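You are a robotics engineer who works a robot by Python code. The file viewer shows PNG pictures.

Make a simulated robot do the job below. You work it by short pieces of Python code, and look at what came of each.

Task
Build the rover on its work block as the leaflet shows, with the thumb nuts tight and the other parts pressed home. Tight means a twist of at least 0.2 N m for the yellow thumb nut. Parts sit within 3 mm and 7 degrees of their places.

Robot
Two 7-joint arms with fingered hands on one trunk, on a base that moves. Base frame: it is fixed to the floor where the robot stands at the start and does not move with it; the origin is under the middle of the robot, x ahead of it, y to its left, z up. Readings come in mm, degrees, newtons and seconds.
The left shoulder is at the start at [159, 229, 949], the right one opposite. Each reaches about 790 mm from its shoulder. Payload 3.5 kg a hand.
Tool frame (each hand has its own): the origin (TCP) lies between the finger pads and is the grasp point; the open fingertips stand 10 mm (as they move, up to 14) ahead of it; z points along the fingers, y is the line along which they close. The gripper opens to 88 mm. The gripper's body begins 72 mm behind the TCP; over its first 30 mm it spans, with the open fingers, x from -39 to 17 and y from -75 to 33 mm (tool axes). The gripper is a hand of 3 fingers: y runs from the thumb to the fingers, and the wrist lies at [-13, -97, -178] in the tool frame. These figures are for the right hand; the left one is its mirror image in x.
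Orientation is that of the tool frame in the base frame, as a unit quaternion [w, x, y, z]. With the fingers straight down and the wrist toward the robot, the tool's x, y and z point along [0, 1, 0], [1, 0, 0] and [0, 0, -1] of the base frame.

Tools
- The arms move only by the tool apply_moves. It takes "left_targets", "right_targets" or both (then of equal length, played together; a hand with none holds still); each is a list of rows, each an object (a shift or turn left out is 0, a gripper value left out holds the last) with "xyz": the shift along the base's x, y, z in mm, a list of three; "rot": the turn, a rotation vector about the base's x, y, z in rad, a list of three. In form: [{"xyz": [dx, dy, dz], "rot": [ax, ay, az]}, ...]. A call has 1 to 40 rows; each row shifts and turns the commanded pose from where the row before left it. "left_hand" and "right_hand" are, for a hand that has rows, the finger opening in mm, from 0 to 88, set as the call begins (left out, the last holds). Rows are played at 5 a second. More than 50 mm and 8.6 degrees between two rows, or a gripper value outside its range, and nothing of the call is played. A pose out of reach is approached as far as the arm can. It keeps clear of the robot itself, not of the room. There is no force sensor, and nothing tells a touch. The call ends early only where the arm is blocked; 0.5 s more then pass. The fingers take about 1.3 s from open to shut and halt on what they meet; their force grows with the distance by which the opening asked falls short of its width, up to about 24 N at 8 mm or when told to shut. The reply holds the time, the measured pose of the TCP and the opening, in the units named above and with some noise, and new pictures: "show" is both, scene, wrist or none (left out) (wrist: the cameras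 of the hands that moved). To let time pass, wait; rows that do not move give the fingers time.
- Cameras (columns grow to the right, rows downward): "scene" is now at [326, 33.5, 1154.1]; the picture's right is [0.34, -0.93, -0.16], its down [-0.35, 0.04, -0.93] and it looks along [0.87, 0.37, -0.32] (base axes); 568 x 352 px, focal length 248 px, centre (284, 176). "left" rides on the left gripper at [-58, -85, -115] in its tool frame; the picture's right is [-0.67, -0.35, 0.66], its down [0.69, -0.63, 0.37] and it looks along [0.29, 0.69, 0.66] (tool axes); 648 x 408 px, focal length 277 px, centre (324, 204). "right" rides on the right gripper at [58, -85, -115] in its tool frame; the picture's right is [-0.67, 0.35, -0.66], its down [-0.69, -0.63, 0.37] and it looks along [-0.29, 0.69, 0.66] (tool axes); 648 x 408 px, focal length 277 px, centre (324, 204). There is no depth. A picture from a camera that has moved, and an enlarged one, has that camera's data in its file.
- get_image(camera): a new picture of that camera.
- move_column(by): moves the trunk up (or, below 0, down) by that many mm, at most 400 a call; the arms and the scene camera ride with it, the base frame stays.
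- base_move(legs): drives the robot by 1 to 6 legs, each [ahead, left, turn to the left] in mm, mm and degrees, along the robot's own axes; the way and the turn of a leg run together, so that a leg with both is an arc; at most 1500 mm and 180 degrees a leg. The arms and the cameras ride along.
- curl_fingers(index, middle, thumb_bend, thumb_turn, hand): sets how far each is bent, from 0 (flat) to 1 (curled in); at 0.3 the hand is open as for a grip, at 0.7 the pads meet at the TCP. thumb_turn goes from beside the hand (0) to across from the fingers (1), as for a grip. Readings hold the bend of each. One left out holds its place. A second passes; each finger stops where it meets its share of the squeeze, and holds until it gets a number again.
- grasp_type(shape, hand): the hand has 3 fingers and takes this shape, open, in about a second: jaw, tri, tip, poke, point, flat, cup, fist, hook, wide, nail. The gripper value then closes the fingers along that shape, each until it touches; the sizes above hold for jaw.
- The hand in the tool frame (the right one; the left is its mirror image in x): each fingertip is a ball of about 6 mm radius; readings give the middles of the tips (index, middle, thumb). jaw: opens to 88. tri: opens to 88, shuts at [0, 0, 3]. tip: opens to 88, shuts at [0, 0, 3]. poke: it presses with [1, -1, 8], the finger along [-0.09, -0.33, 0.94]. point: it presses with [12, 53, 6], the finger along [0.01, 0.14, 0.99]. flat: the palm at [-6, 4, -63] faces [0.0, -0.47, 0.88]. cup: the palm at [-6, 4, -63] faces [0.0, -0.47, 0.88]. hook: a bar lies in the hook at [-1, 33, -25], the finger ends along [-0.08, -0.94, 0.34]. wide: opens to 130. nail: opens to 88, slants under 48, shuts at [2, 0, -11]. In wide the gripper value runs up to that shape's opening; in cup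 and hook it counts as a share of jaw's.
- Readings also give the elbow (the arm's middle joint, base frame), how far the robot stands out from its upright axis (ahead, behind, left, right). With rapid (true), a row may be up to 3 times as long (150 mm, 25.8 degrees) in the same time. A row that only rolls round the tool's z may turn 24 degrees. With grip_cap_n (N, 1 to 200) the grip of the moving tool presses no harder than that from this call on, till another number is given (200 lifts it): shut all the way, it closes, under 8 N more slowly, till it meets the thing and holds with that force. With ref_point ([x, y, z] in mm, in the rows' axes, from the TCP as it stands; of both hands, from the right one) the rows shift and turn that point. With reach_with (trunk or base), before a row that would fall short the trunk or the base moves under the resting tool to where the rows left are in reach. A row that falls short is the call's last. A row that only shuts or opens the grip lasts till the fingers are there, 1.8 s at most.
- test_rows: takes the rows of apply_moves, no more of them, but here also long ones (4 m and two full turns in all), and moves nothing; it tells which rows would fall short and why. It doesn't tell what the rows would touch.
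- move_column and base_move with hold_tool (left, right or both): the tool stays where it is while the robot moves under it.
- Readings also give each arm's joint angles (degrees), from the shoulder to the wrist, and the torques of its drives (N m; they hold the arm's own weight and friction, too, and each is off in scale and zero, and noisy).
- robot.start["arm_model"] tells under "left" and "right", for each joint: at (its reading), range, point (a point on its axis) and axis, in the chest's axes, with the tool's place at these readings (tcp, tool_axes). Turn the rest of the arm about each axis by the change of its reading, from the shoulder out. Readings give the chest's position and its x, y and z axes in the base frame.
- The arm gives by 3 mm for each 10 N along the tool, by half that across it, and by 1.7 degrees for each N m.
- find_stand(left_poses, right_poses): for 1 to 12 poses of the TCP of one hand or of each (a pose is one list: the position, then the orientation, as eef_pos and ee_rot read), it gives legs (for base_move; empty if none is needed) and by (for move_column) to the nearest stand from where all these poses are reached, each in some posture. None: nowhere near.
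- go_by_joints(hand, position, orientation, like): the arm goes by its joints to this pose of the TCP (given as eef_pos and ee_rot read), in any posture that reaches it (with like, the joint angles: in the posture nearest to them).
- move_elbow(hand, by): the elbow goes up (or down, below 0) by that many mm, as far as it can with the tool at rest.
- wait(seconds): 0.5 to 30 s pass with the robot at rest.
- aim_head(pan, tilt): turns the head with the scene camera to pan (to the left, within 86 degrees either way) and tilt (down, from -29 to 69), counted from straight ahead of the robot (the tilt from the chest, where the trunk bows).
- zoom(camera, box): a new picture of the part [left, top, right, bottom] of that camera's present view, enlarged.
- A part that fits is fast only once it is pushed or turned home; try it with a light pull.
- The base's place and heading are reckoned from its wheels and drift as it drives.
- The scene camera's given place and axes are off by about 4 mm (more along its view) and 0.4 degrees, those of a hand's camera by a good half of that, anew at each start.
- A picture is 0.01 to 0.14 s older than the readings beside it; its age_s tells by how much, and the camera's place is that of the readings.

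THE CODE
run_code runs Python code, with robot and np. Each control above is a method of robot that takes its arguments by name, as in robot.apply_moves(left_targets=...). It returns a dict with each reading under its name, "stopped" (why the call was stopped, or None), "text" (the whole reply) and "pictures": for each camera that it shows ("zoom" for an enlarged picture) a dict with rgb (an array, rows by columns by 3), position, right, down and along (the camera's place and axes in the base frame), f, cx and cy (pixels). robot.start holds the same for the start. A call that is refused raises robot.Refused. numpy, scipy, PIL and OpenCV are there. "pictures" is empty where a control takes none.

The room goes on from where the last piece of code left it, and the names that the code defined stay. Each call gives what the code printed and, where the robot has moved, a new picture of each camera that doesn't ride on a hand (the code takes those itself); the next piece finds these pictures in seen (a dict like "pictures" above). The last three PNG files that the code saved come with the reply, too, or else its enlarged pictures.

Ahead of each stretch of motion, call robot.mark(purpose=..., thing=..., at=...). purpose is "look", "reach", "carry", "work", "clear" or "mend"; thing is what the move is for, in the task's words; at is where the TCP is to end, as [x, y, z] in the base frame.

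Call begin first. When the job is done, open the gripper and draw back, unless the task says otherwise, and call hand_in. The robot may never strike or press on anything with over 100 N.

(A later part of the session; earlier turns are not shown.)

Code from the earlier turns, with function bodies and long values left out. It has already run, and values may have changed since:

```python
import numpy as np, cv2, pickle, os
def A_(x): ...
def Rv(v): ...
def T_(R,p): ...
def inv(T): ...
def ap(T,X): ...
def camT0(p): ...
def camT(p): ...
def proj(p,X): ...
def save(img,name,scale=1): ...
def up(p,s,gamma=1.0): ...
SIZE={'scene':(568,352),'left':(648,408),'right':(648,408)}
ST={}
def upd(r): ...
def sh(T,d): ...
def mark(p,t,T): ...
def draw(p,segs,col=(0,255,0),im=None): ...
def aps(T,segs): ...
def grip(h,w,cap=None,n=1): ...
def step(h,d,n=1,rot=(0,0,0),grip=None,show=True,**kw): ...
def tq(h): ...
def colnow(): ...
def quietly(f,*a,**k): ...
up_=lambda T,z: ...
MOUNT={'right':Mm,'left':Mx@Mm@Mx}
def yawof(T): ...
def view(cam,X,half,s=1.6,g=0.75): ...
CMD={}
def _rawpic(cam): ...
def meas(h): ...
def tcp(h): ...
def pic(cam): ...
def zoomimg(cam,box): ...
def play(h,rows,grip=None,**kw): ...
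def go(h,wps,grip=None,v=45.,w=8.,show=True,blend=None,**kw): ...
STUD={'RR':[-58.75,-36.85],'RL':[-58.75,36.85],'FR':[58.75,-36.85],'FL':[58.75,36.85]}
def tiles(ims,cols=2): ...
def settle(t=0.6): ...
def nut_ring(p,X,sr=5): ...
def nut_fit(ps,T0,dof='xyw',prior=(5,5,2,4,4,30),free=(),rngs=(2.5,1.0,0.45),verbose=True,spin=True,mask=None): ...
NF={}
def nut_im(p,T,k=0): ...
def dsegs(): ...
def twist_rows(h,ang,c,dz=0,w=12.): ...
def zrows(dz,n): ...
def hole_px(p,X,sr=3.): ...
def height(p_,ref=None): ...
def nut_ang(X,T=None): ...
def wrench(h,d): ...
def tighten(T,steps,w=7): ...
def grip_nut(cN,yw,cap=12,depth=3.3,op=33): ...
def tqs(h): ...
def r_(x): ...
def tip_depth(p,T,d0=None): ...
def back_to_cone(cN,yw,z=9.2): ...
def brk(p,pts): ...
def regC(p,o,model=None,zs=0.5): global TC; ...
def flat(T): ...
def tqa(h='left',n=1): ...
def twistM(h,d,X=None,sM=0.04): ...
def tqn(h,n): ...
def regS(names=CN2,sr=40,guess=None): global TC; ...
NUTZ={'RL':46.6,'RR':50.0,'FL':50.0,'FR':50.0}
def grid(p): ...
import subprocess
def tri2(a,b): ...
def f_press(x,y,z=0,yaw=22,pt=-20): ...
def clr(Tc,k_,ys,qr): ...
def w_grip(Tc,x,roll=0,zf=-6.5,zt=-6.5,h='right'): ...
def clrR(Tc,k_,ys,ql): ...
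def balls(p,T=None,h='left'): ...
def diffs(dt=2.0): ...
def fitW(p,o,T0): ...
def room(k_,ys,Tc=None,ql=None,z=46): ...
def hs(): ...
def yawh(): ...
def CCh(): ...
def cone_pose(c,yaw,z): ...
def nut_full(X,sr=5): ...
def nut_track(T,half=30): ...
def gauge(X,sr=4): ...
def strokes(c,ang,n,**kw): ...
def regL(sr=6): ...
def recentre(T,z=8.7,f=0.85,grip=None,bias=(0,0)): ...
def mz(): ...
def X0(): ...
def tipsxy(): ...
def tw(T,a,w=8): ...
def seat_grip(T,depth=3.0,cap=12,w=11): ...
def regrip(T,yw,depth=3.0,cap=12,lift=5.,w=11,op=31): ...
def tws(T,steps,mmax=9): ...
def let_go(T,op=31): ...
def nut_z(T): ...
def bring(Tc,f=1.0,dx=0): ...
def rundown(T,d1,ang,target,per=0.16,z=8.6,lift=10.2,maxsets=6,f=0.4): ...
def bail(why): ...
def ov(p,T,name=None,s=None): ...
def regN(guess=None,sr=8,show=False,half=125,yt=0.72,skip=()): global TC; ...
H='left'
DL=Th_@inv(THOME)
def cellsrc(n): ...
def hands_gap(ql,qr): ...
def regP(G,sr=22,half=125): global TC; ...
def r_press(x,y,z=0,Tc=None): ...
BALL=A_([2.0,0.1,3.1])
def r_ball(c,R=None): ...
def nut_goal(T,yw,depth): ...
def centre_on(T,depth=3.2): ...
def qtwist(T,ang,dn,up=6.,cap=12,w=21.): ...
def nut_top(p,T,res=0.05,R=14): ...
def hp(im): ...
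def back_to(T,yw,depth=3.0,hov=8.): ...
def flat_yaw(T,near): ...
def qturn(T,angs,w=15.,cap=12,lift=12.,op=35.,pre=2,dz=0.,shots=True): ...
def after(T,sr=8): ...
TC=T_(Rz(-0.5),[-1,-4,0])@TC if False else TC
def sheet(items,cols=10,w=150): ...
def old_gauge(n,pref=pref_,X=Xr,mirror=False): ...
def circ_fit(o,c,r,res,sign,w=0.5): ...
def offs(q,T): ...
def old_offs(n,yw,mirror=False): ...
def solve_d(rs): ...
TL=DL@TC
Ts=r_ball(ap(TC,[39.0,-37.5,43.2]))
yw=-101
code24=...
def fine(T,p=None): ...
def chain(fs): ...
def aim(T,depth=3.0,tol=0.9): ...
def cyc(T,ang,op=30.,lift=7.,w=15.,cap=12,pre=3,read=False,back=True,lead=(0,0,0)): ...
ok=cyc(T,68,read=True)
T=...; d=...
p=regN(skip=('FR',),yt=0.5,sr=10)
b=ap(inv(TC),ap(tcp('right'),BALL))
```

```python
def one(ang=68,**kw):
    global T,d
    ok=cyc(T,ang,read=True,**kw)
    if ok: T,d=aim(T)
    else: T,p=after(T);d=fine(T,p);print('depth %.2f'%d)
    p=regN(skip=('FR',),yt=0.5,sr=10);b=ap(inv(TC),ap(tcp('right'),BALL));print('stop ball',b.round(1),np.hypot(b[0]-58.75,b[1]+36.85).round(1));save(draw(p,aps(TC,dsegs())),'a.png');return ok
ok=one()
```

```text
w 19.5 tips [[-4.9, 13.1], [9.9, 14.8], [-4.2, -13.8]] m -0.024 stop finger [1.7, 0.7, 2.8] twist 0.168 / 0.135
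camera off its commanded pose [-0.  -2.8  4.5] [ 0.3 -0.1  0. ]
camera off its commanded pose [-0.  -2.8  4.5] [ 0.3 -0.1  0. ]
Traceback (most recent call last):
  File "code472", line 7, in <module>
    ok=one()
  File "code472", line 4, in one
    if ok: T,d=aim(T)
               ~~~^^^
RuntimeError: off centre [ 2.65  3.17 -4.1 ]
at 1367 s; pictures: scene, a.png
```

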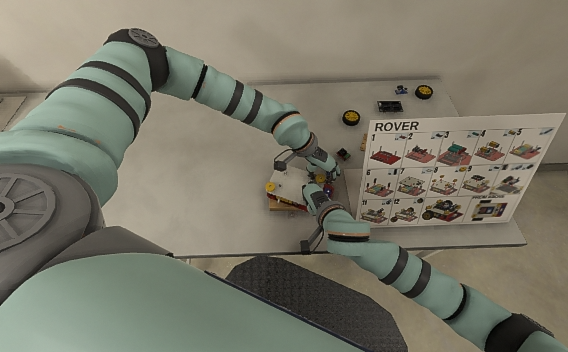

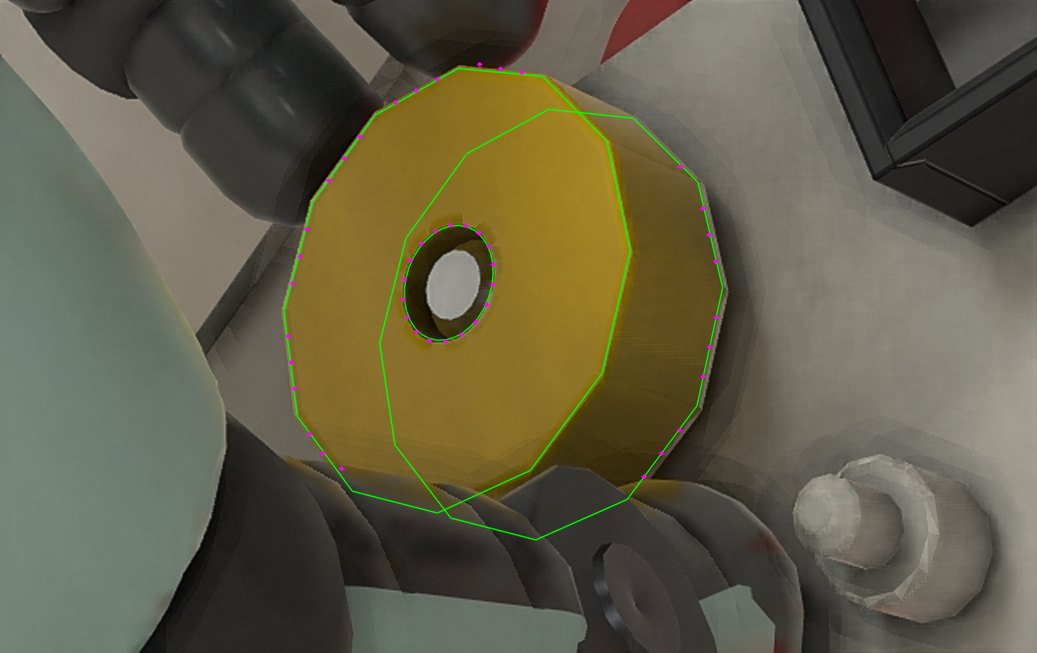

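```python
upd(robot.wait(seconds=0.5));print(meas('left')[:3,3]-tcp('left')[:3,3],ST['left_fingertips'],A_(ST['left_joint angles']).round(),colnow(),meas('right')[:3,3]-tcp('right')[:3,3])
T,p=nut_full(T[:3,3],6);print(ap(inv(tcp('left')),T[:3,3]).round(1),T[:3,3],'depth %.2f yaw %.1f'%(fine(T,p),yawof(T)%30));save(nut_im(p,T),'b.png')
p=regN(skip=('FR',),yt=0.5,sr=10);b=ap(inv(TC),ap(tcp('right'),BALL));print('stop ball',b.round(1),np.hypot(b[0]-58.75,b[1]+36.85).round(1));save(draw(p,aps(TC,dsegs())),'a.png')
```

```text
[-0.72 -1.94  3.52] [[-4.6, 21.5, 4.1], [9.1, 21.4, 3.5], [-0.6, -21.5, 3.3]] [  75.   47. -102.   95.  -88.   23.  147.] 279.0 [ 0.93  0.17 -0.61]
camera off its commanded pose [-0.1 -2.8  4.4] [ 0.2 -0.1  0. ]
camera off its commanded pose [-0.1 -2.8  4.4] [ 0.2 -0.1  0. ]
Traceback (most recent call last):
  File "code473", line 2, in <module>
    T,p=nut_full(T[:3,3],6);print(ap(inv(tcp('left')),T[:3,3]).round(1),T[:3,3],'depth %.2f yaw %.1f'%(fine(T,p),yawof(T)%30));save(nut_im(p,T),'b.png')
        ~~~~~~~~^^^^^^^^^^^
RuntimeError: nut not seen 6
at 1368 s; pictures: scene, a.png
```

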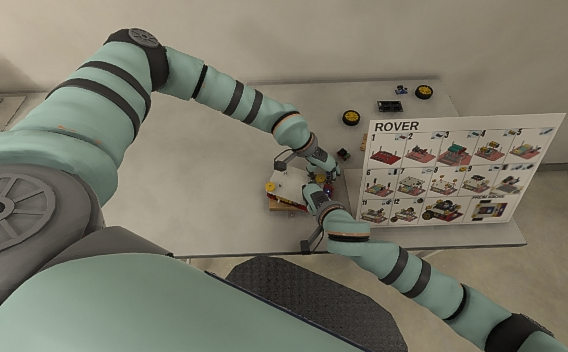

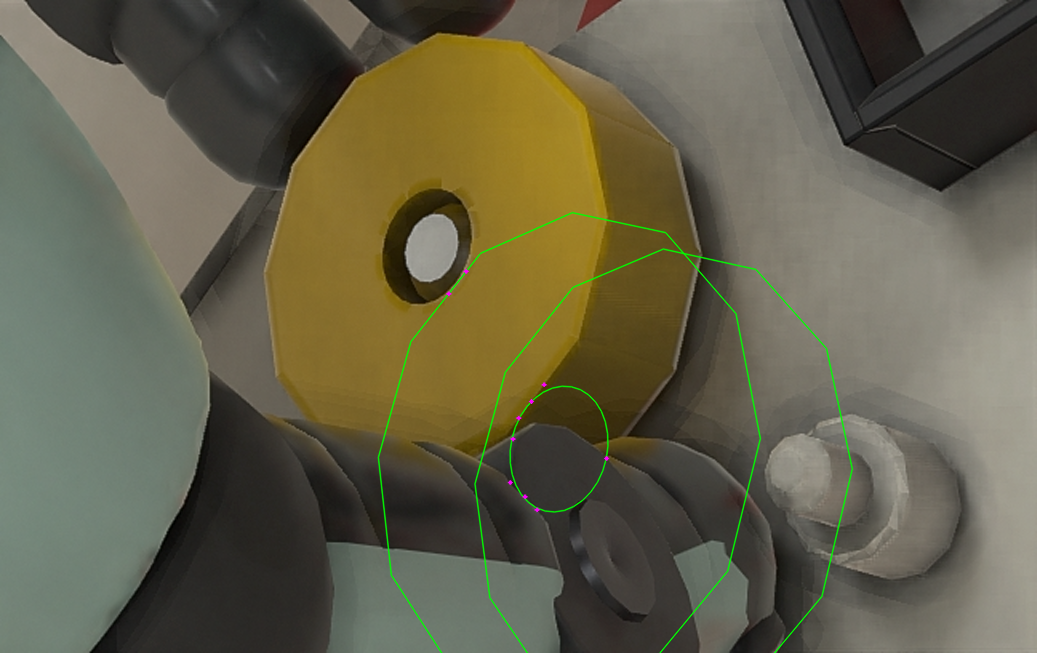

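```python
p=regN(skip=('FR',),yt=0.5,sr=10,show=True);b=ap(inv(TC),ap(tcp('right'),BALL));print('stop ball',b.round(1),np.hypot(b[0]-58.75,b[1]+36.85).round(1));save(draw(p,aps(TC,dsegs())),'a.png')
X=ap(TC,STUD['FL']+[46]);q=view('scene',X,55,g=0.8);im=draw(q,balls(q,inv(DL)@tcp('left'),'left'));im=draw(q,balls(q,inv(DL)@meas('left'),'left'),(255,0,0),im);save(im,'b.png')
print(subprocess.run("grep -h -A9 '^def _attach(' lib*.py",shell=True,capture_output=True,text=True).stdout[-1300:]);print(ST['robot x, y, heading'],ST['chest position'],tq('left'),tcp('left')[:3,3],ap(DL@TC,STUD['FL']+[46.5]),T[:3,3])
pr=pic('right');save(draw(pr,aps(TC,dsegs())),'c.png')
```

```text
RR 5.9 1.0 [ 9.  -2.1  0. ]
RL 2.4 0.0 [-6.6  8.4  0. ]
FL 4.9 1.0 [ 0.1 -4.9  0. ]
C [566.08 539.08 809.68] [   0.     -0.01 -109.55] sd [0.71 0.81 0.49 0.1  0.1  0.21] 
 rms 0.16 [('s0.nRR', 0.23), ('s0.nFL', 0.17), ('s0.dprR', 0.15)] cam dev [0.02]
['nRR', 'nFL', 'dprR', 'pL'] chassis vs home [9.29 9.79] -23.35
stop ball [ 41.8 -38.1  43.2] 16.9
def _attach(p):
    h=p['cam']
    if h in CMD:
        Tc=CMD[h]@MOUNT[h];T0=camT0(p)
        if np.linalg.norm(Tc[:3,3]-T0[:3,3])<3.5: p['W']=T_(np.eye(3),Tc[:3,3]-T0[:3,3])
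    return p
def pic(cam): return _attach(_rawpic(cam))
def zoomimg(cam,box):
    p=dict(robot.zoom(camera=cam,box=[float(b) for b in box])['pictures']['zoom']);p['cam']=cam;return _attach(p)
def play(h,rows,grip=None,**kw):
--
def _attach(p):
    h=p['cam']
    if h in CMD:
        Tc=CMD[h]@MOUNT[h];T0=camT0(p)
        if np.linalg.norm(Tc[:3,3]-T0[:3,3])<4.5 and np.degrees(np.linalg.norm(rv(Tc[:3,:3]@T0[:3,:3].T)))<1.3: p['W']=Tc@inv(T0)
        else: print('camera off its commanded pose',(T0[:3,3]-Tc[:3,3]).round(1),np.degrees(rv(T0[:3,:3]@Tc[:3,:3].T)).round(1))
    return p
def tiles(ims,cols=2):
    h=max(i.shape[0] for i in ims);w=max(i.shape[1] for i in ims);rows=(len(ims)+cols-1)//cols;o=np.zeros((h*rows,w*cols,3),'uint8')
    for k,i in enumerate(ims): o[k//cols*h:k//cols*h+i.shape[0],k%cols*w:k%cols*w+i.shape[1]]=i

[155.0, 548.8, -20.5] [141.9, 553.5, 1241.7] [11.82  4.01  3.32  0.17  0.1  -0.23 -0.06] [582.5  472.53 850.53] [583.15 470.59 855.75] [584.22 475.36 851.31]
at 1368 s; pictures: a.png, b.png, c.png
```

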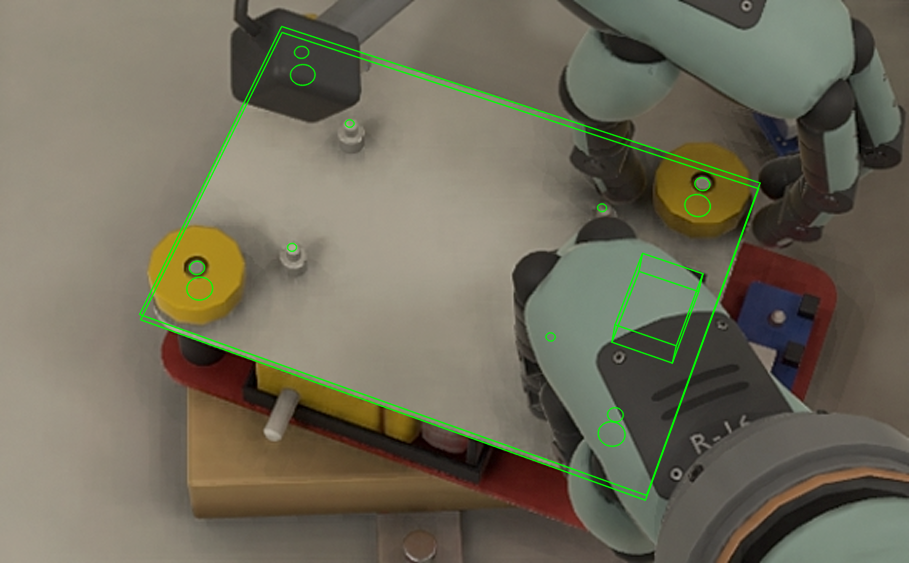

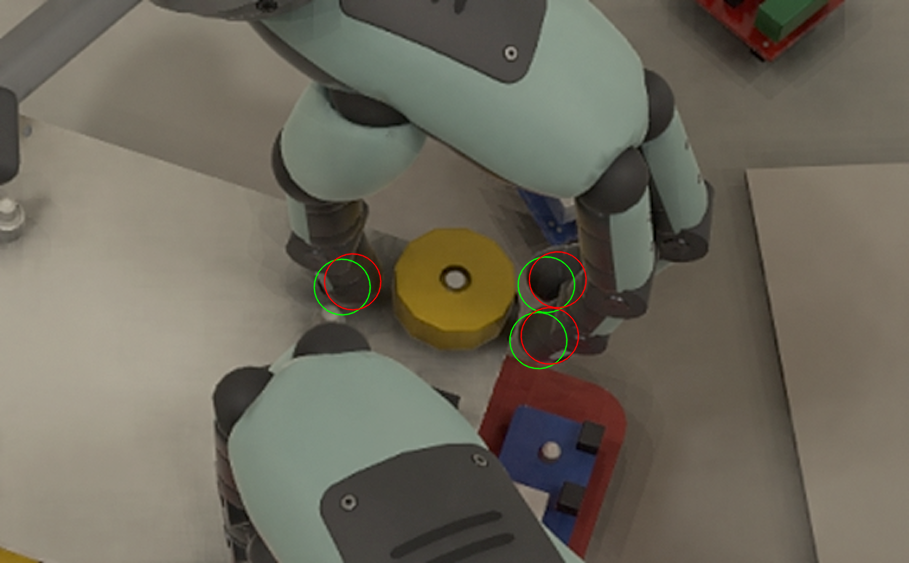

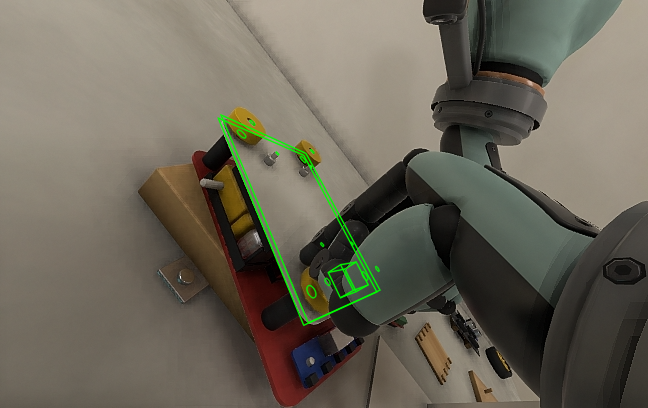

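```python
def rebase(h):
    P=np.mean([camT0(_rawpic(h))[:3,3] for _ in range(2)],0);CMD[h]=T_(CMD[h][:3,:3],CMD[h][:3,3]+P-(CMD[h]@MOUNT[h])[:3,3])
rebase('left');T,p=nut_full(ap(DL@TC,STUD['FL']+[46.5]),6);print(ap(inv(tcp('left')),T[:3,3]).round(1),T[:3,3],'depth %.2f yaw %.1f'%(fine(T,p),yawof(T)%30),yawh())
code24+='''
def rebase(h):
    P=np.mean([camT0(_rawpic(h))[:3,3] for _ in range(2)],0);CMD[h]=T_(CMD[h][:3,:3],CMD[h][:3,3]+P-(CMD[h]@MOUNT[h])[:3,3])
def tighten1(T,ang,pull=(0,0,0),op=30.,w=15.,cap=12,pre=3):
    """one tightening stroke; the hand also gives way by pull; ends open and lifted"""
    c=T[:3,3].copy();m0=mz();rs=chain([lambda:twist_rows(H,-0.6,c,0,5)]*pre+[lambda:twist_rows(H,-(ang-0.6*pre),c,-0.002*ang,18)]);n=len(rs)-pre
    rs=rs[:pre]+[dict(r_,xyz=[float(x) for x in A_(r_['xyz'])+A_(pull)/n]) for r_ in rs[pre:]]
    play(H,rs,grip=w,grip_cap_n=cap);wd=ST[H+'_gripper_width'];tp=tipsxy();m1=mz();L1=tq(H);o='right' if H=='left' else 'left';sf=ST[o+'_fingertips'][0]
    play(H,[{'xyz':[0,0,0.05]}]*2,grip=op);wr,_=twistM(H,L1-tq(H));m2=mz();w2=ST[H+'_gripper_width'];play(H,zrows(11,2));settle(0.3)
    print('   w %.1f tips %s stop finger %s twist %.3f / %.3f (open %.1f) F'%(wd,tp,sf,m1-m2,-wr[5],w2),wr[:3].round(1));NF['w']=wd;NF['tw']=m1-m2
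'''
open('lib24.py','w').write(code24);exec(code24)
```

```text
[ 2.   0.8 -0.1] [584.24 468.57 855.04] depth 0.46 yaw 18.8 -99.99999999999989
at 1368 s; pictures: 3435_zoom.png
```

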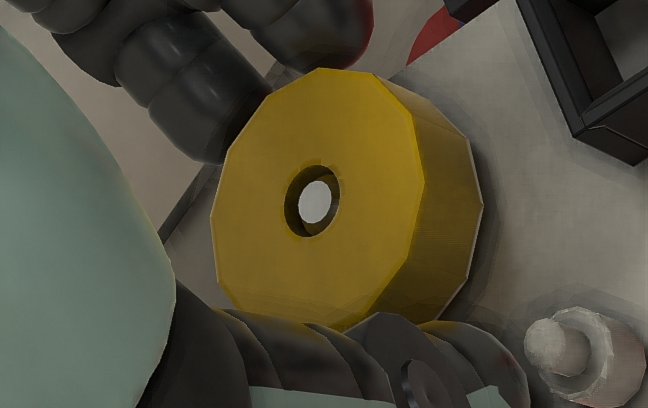

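```python
def rep():
    global T,d
    rebase(H);T,p=after(T);d=fine(T,p);print('depth %.2f'%d)
    p=regN(skip=('FR',),yt=0.5,sr=10);b=ap(inv(TC),ap(tcp('right'),BALL));print('stop ball',b.round(1),np.hypot(b[0]-58.75,b[1]+36.85).round(1));save(draw(p,aps(TC,dsegs())),'a.png')
tighten1(T,56,pull=-3.5*TC[:3,0],w=13,cap=13);rep()
```

```text
w 17.0 tips [[-5.3, 12.5], [10.2, 14.7], [-4.7, -10.9]] stop finger [2.4, 1.2, 3.8] twist 0.037 / 0.127 (open 30.1) F [2.8 0.9 2.7]
tip depth 0.44 (106) yaw 26.7 fit 36 off [-1.6 -3.7 -6.3] t 1372.5
nut moved [-1.1  2.6 -1.7] turned 22.0 (mod 30)
depth 0.39
['nRR', 'nRL', 'dprR', 'pL'] chassis vs home [8.35 9.73] -22.61
stop ball [ 42.2 -38.2  43.2] 16.6
at 1372 s; pictures: scene, b.png, a.png
```

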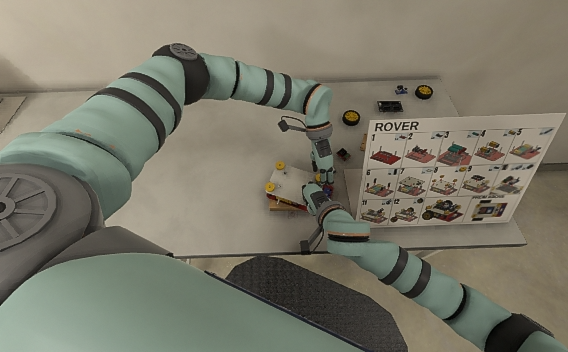

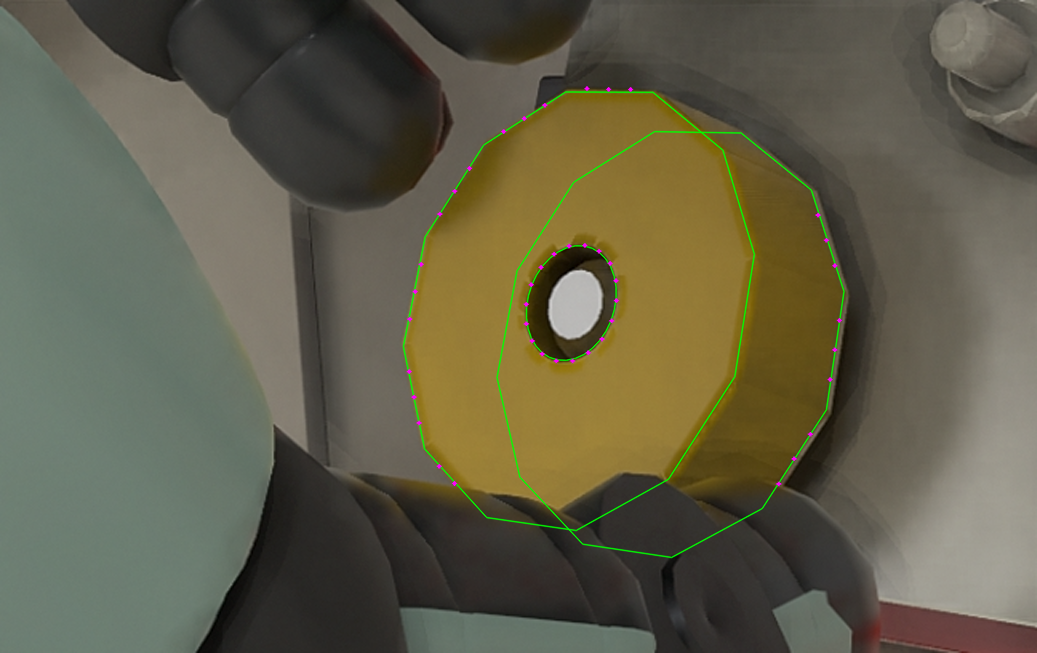

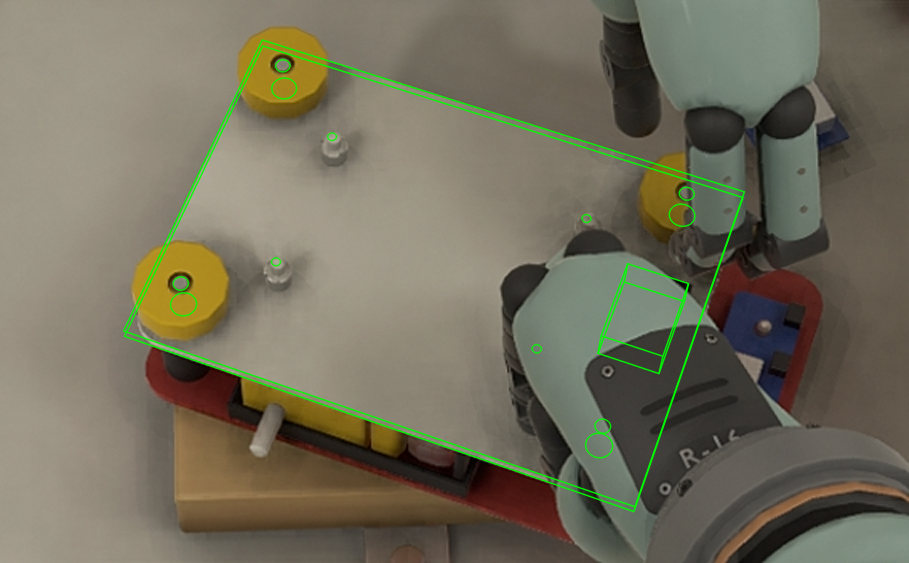

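```python
def depth_of(cam,k_,half=18,Tc=None,sr=6,z=46.3):
    Tc=(DL@TC if cam=='left' else TC) if Tc is None else Tc
    X=ap(Tc,STUD[k_]+[z]);q=view(cam,X,half,g=0.9);c0,s_=nut_ring(q,X,sr);r=offs(q,T_(np.eye(3),c0));print(cam,k_,'depth %.2f'%(r[0]/r[2]),'lat %.2f tan %.2f r %.2f %.2f'%(r[1],r[2],r[4],r[5]),(c0-X).round(1));return q
ims=[]
for cam,k_ in (('right','RR'),('right','RL'),('scene','RR'),('scene','RL'),('left','FL')):
    try: ims.append(cv2.resize(depth_of(cam,k_)['rgb'],(700,440)))
    except Exception as e: print(cam,k_,e)
save(tiles(ims,2),'a.png')
```

```text
right RR depth 0.22 lat -0.00 tan 2.42 r 3.37 2.00 [-0.6  0.6  0. ]
right RL depth 0.28 lat -0.01 tan 3.15 r 3.35 2.00 [-0.5  0.4  0. ]
scene RR depth 0.08 lat 0.05 tan 0.54 r 3.36 2.02 [0.4 0.2 0. ]
scene RL depth 0.22 lat 0.03 tan 0.65 r 3.33 2.06 [0.6 0.1 0. ]
left FL depth 0.38 lat -0.00 tan 0.89 r 3.34 1.97 [0.2 1.2 0. ]
at 1372 s; pictures: a.png
```

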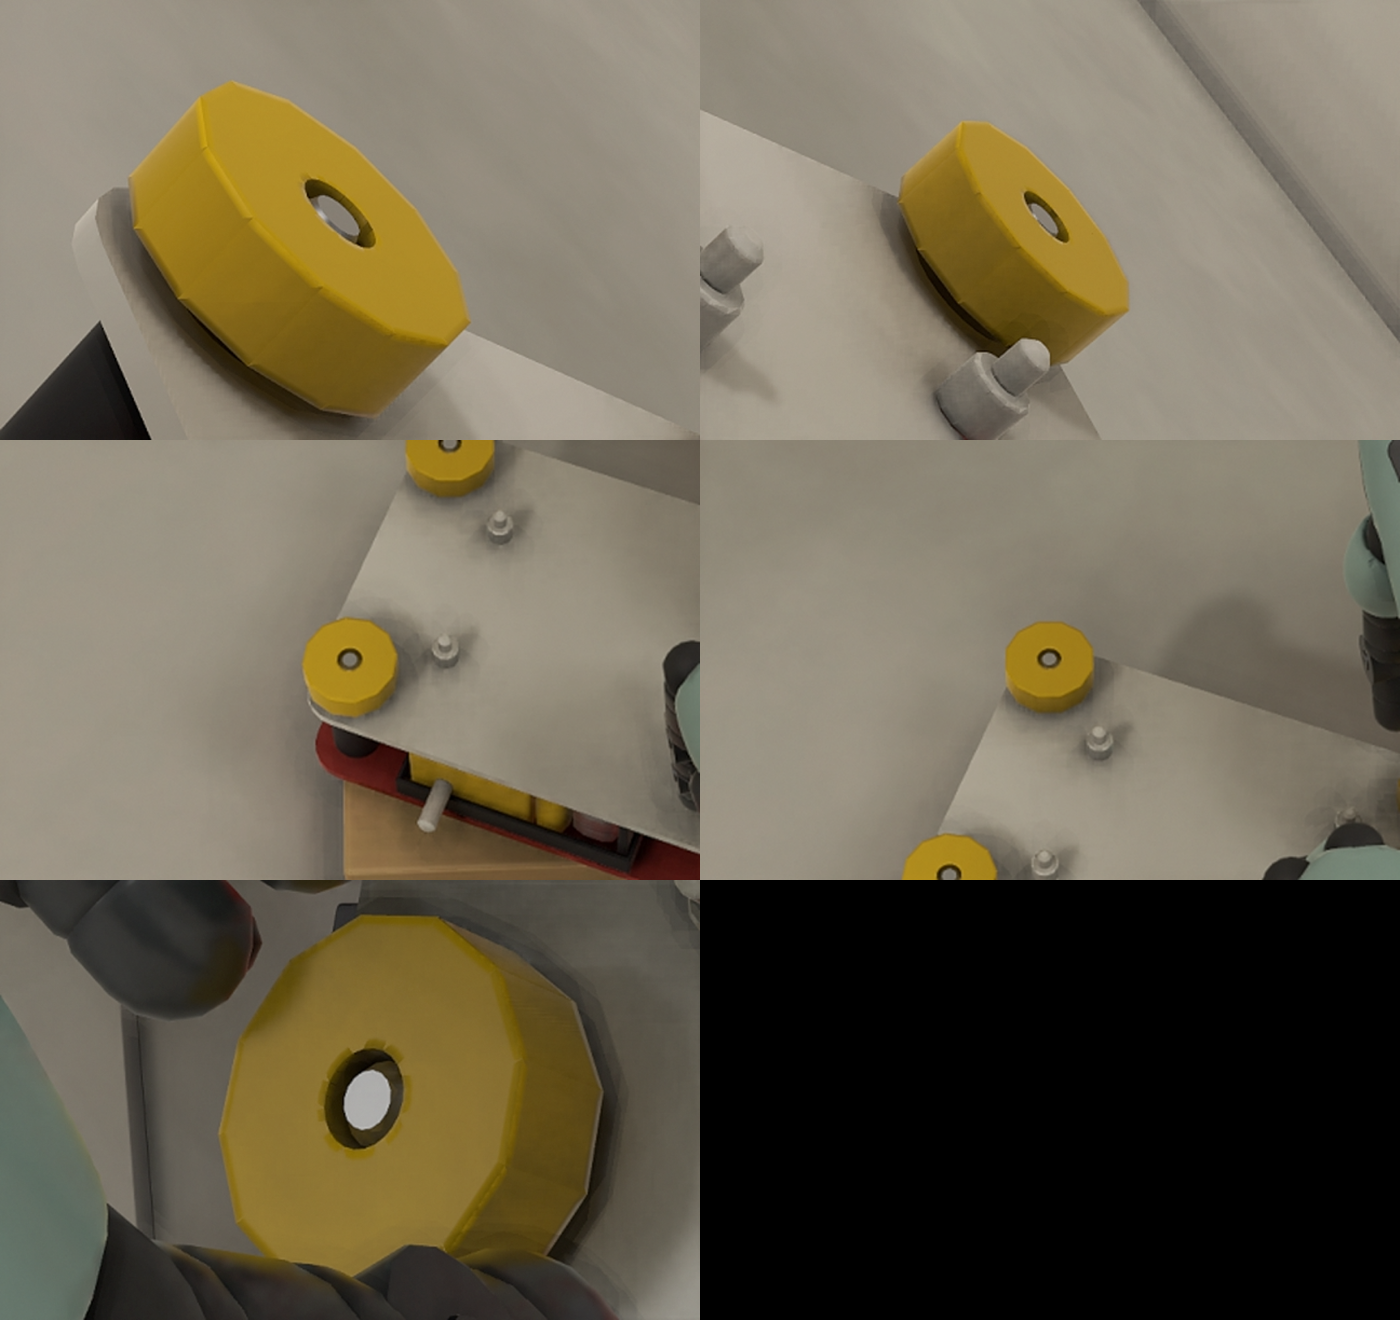

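```python
code24+='''
def depth_of(cam,k_,half=18,Tc=None,sr=6,z=46.3):
    Tc=(DL@TC if cam=='left' else TC) if Tc is None else Tc
    X=ap(Tc,STUD[k_]+[z]);q=view(cam,X,half,g=0.9);c0,s_=nut_ring(q,X,sr);r=offs(q,T_(np.eye(3),c0));print(cam,k_,'depth %.2f'%(r[0]/r[2]),'lat %.2f tan %.2f r %.2f %.2f'%(r[1],r[2],r[4],r[5]),(c0-X).round(1));return q
def tighten2(T,angs,op=30.,w=0.,cap=12,pull=(0,0,0),rate=11):
    """close, wait for the squeeze, twist in steps with a picture after each; ends open and lifted"""
    c=T[:3,3].copy();o='right' if H=='left' else 'left';p0=pic(H);play(H,[{'xyz':[0,0,0.02]}]*4,grip=w,grip_cap_n=cap);m0=mz();log=['shut w %.1f tips %s'%(ST[H+'_gripper_width'],tipsxy())];shots=[]
    W,Hh=SIZE[H];uv=proj(p0,c);hw=30*p0['f']/ap(inv(camT(p0)),c)[2];box=[uv[0]-hw,uv[1]-hw*Hh/W,uv[0]+hw,uv[1]+hw*Hh/W]
    for a in angs:
        if ST[H+'_gripper_width']<16.5 or abs(ST[H+'_fingertips'][2][0])>5.5: break
        rs=twist_rows(H,-a,c,-0.002*a,rate);d_=A_(pull)*a/sum(angs);play(H,[dict(r_,xyz=[float(x) for x in A_(r_['xyz'])+d_/len(rs)]) for r_ in rs]);c=c+d_
        log.append('hand %.0f w %.1f tips %s m %.3f stop %s'%(yawh(),ST[H+'_gripper_width'],tipsxy(),mz()-m0,ST[o+'_fingertips'][0]));shots.append((zoomimg(H,box),tcp(H).copy(),c.copy()))
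    m1=mz();L1=tq(H);play(H,[{'xyz':[0,0,0.02]}]*3,grip=op);wr,_=twistM(H,L1-tq(H));m2=mz();play(H,zrows(11,2));settle(0.3)
    print('\\n'.join(log));print('   twist %.3f / %.3f F'%(m1-m2,-wr[5]),wr[:3].round(1));y0=yawof(T);ims=[]
    for q,Tt,c_ in shots:
        q=up(q,1.6,0.9);c0,s_=nut_ring(q,c_,5);Tn=nut_fit(q,T_(np.eye(3),c0),'xyw',verbose=False);print('   step %.1f in tool'%((y0-yawof(Tn)+4)%30-4),ap(inv(Tt),Tn[:3,3]).round(1),NF['score']);y0=yawof(Tn);ims.append(cv2.resize(nut_im(q,Tn),(700,440)))
    if ims: save(tiles(ims,2),'c.png')
'''
open('lib24.py','w').write(code24);exec(code24)
yw=flat_yaw(T,-112);back_to(T,yw,3.3);rebase(H);T,p=centre_on(T,3.3)
tighten2(T,[20,14,12]);rep()
```

```text
corr [ 0.6  0.1 -8.5] in tool [ 2.7  0.3 -0.2] yaw 25.8 flat off 1 depth 0.40 m 0.055
 corr [ 0.7 -0.9 -0.4] in tool [ 1.2 -0.2  0.2] yaw 25.9 flat off 1 depth 0.40 m 0.078
 corr [-0.6  0.1 -0.8] in tool [ 1.1 -0.  -0.3] yaw 26.4 flat off 0 depth 0.40 m 0.151
shut w 18.8 tips [[-5.0, 15.2], [8.5, 12.9], [-0.9, -14.8]]
hand -128 w 17.9 tips [[-3.7, 15.7], [9.3, 11.4], [-4.8, -14.4]] m 0.049 stop [0.8, -1.1, 1.9]
hand -142 w 17.8 tips [[-5.2, 16.2], [10.2, 12.1], [-5.1, -13.9]] m 0.120 stop [1.4, 0.6, 3.0]
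hand -154 w 17.6 tips [[-5.1, 14.8], [9.2, 13.8], [-3.2, -13.6]] m 0.025 stop [1.4, 0.6, 3.0]
   twist 0.122 / 0.189 F [ 2.  -0.5 -0.7]
   step 2.5 in tool [-0.7  0.4 -0.3] 26.43511031608095
   step 6.6 in tool [-0.5  1.1 -0.3] 27.259281264689786
   step 7.7 in tool [ 1.7  1.  -0.3] 27.11987603149081
tip depth 0.36 (104) yaw 9.7 fit 36 off [ 0.8 -0.6 -7.3] t 1382.5
nut moved [-2.   0.2  2.7] turned 16.7 (mod 30)
depth 0.37
['nRR', 'nRL', 'nFL', 'dprL', 'pL'] chassis vs home [ 9.3 10.1] -23.29
stop ball [ 41.9 -38.4  43.2] 16.9
at 1382 s; pictures: scene, c.png, b.png, a.png
```

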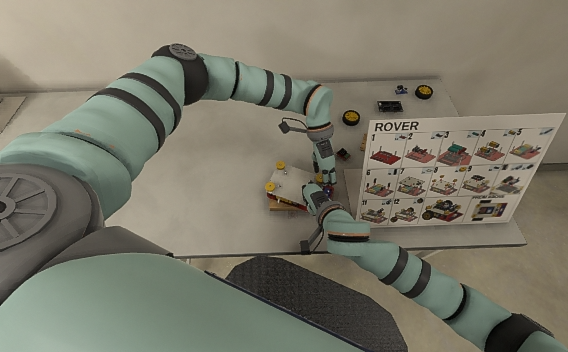

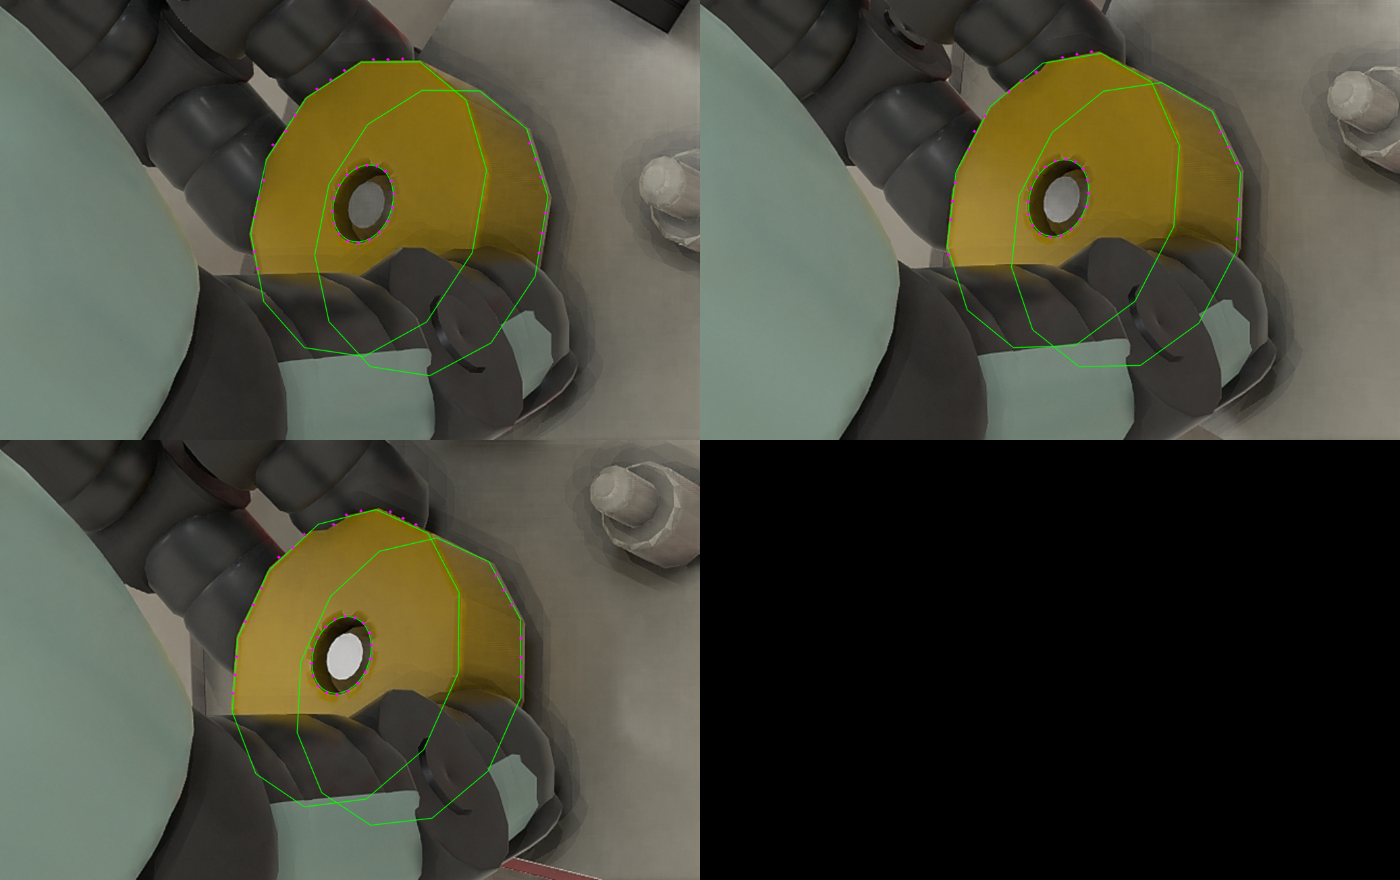

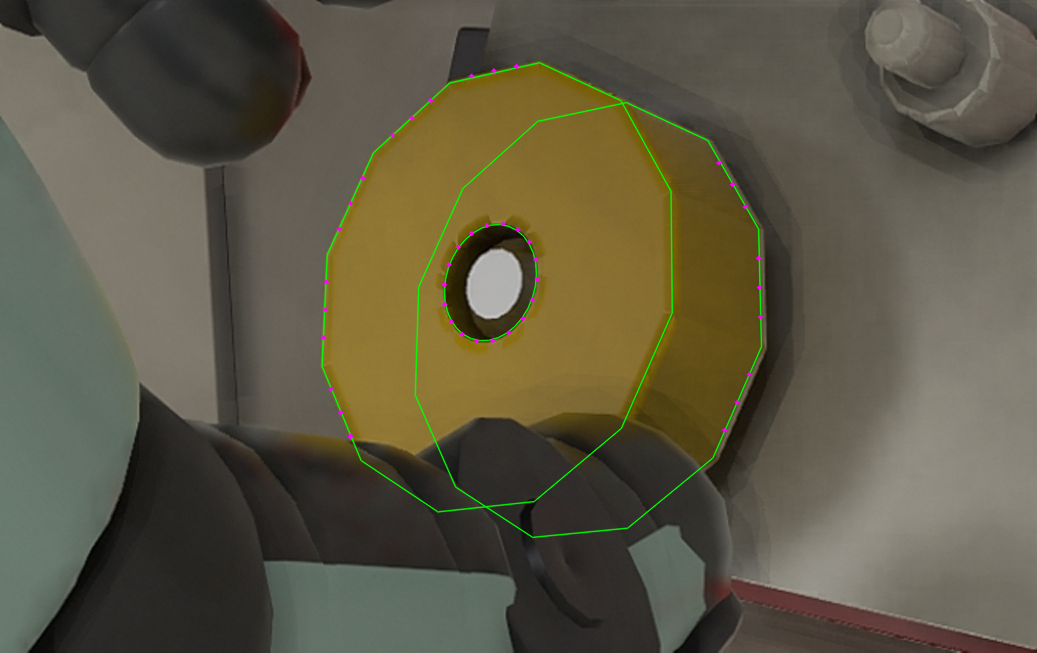

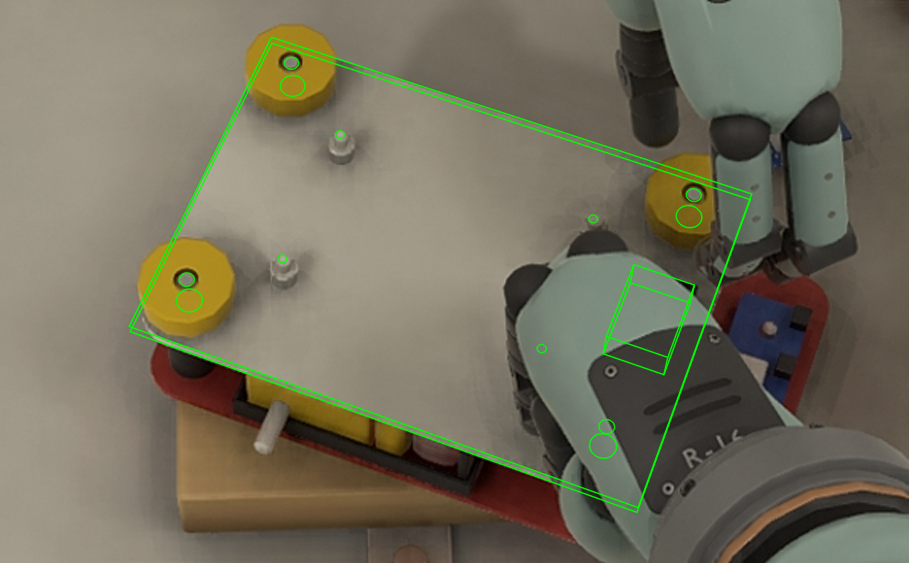

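```python
def centre_on(T,depth=3.2):
    x0=X0();T,p=nut_full(T[:3,3]);R=tcp(H)[:3,:3]
    Tg=T_(R,T[:3,3]-A_([0,0,depth])-R@A_([x0,-0.3,2.7]));e=Tg[:3,3]-tcp(H)[:3,3];Tg=sh(Tg,-0.1*e*A_([1,1,0]));go(H,[(Tg,4.5)],show=False);settle(0.3)
    for it in range(3):
        T,p=nut_full(T[:3,3],3);x=ap(inv(tcp(H)),T[:3,3]);print(' corr',e.round(1),'in tool',x.round(1),'yaw %.1f'%(yawof(T)%30),'flat off %.0f'%((yawh()-yawof(T))%30-15))
        if abs(x[0]-x0)<1.0 and abs(x[1]+0.3)<1.4 and -0.7<x[2]-2.7+depth<0.75: return T,p
        if it==2: raise RuntimeError('off centre')
        e=R@(x-A_([x0,-0.3,2.7-depth]));step(H,e*0.7,1,show=False);settle(0.3)
yw=flat_yaw(T,-115);back_to(T,yw,3.6);rebase(H);T,p=centre_on(T,3.6)
tighten2(T,[20,14,12] if yw>-115 else [20,13],cap=15.5);rep()
```

```text
corr [-0.1 -0.4 -7.4] in tool [ 1.1 -0.8 -0.9] yaw 9.8 flat off -0
shut w 9.8 tips [[-6.2, 16.1], [8.8, 1.7], [0.1, -8.4]]
   twist 0.054 / 0.090 F [-0.1 -0.3 -2.6]
tip depth 0.32 (69) yaw 7.7 fit 41 off [-7.3  0.8 -6.6] t 1389.1
nut moved [-8.3  0.2 -0. ] turned 2.1 (mod 30)
depth 0.36
['nRR', 'nRL', 'nFL', 'pL'] chassis vs home [8.56 5.41] -26.19
stop ball [ 42.4 -31.7  43.1] 17.1
at 1389 s; pictures: scene, b.png, a.png
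```

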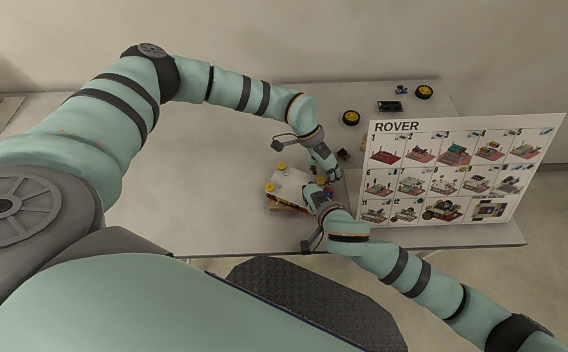

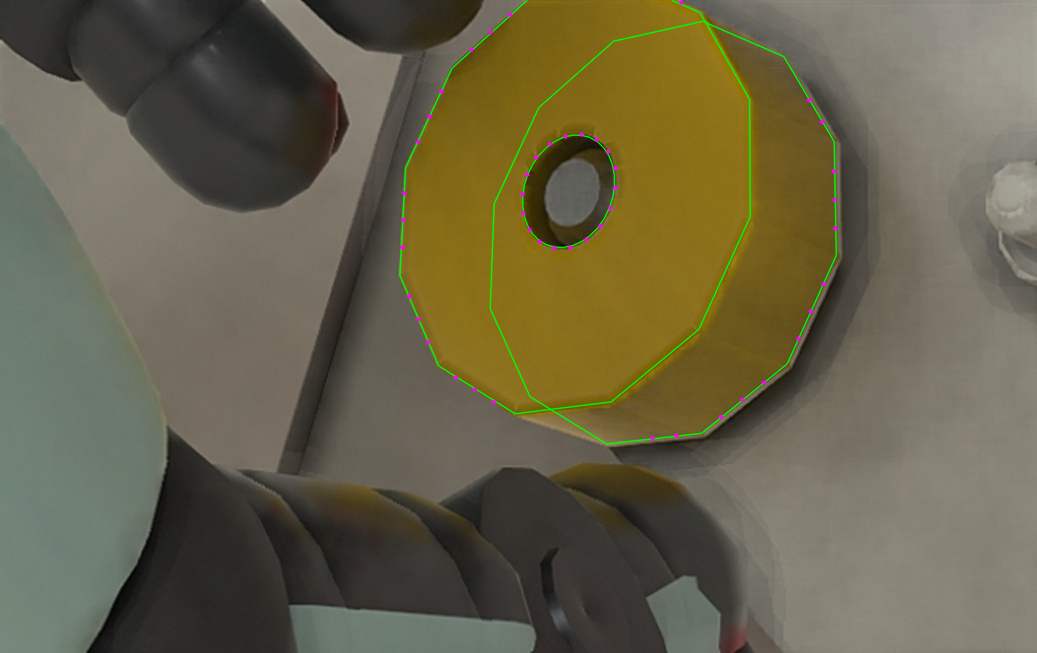

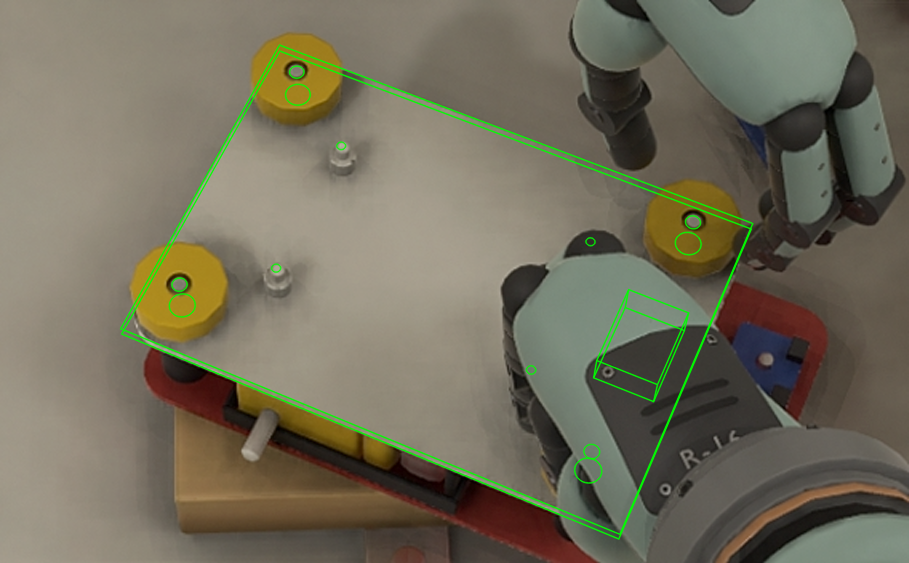

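```python
code24+='''
def X0(): return -1.5 if H=='right' else 2.0
def centre_on(T,depth=3.2,tol=0.7):
    x0=X0();T,p=nut_full(T[:3,3]);R=tcp(H)[:3,:3]
    Tg=T_(R,T[:3,3]-A_([0,0,depth])-R@A_([x0,-0.3,2.7]));e=Tg[:3,3]-tcp(H)[:3,3];Tg=sh(Tg,-0.1*e*A_([1,1,0]));go(H,[(Tg,4.5)],show=False);settle(0.3)
    for it in range(4):
        T,p=nut_full(T[:3,3],3);x=ap(inv(tcp(H)),T[:3,3]);print(' corr',e.round(1),'in tool',x.round(1),'yaw %.1f'%(yawof(T)%30),'flat off %.0f'%((yawh()-yawof(T))%30-15))
        if abs(x[0]-x0)<tol and abs(x[1]+0.3)<1.4 and -0.7<x[2]-2.7+depth<0.75: return T,p
        if it==3: raise RuntimeError('off centre')
        e=R@(x-A_([x0,-0.3,2.7-depth]));step(H,e*0.7,1,show=False);settle(0.3)
def tighten3(T,a1,a2,cap1=12,cap2=18,op=30.,w=0.,pull=(0,0,0),rate=13):
    c=T[:3,3].copy();o='right' if H=='left' else 'left';log=[];t0=ST['t']
    def say(): log.append('t %.1f hand %.0f w %.1f tips %s stop %s'%(ST['t']-t0,yawh(),ST[H+'_gripper_width'],tipsxy(),ST[o+'_fingertips'][0]))
    play(H,chain([lambda:twist_rows(H,-0.4,c,0,5)]*3+[lambda:twist_rows(H,-(a1-1.2),c,0,11)]),grip=w,grip_cap_n=cap1);say();tp=A_(ST[H+'_fingertips'])
    if ST[H+'_gripper_width']>16.3 and abs(tp[0,1]-tp[1,1])<5.5:
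        rs=twist_rows(H,-a2,c,-0.002*a2,rate);play(H,[dict(r_,xyz=[float(x) for x in A_(r_['xyz'])+A_(pull)/len(rs)]) for r_ in rs],grip=w,grip_cap_n=cap2);say()
    S1=dict(ST);play(H,[{'xyz':[0,0,0.02]}]*2,grip=op,grip_cap_n=cap1);S2=dict(ST);play(H,zrows(11,2));settle(0.3);S3=dict(ST)
    ST.update(S1);m1=mz();L1=tq(H);ST.update(S2);m2=mz();wr,_=twistM(H,L1-tq(H));ST.update(S3)
    print('\\n'.join(log));print('   twist %.3f / %.3f F'%(m1-m2,-wr[5]),wr[:3].round(1))
'''
open('lib24.py','w').write(code24);exec(code24)
yw=flat_yaw(T,-115);print(yw);back_to(T,yw,3.4);rebase(H);T,p=centre_on(T,3.4)
tighten3(T,18,34 if yw>-120 else 28,pull=-2*TC[:3,0]);rep()
```

```text
-127.33366961370663
 corr [-0.2  0.4 -8.2] in tool [ 1.3 -0.4 -0.8] yaw 7.2 flat off 0
t 1.5 hand -145 w 14.5 tips [[-4.5, 15.9], [8.9, 10.4], [0.3, -11.5]] stop [1.8, 0.4, 2.5]
   twist 0.003 / -0.022 F [-0.4  0.7  0.3]
tip depth 0.36 (96) yaw 3.5 fit 40 off [-3.7  1.  -8.2] t 1394.2
nut moved [-2.4 -0.1 -0.1] turned 3.7 (mod 30)
depth 0.36
['nRR', 'nRL', 'nFL', 'pL', 'dkrR'] chassis vs home [7.14 3.62] -27.71
stop ball [ 43.6 -28.3  43.1] 17.3
at 1394 s; pictures: scene, b.png, a.png
```

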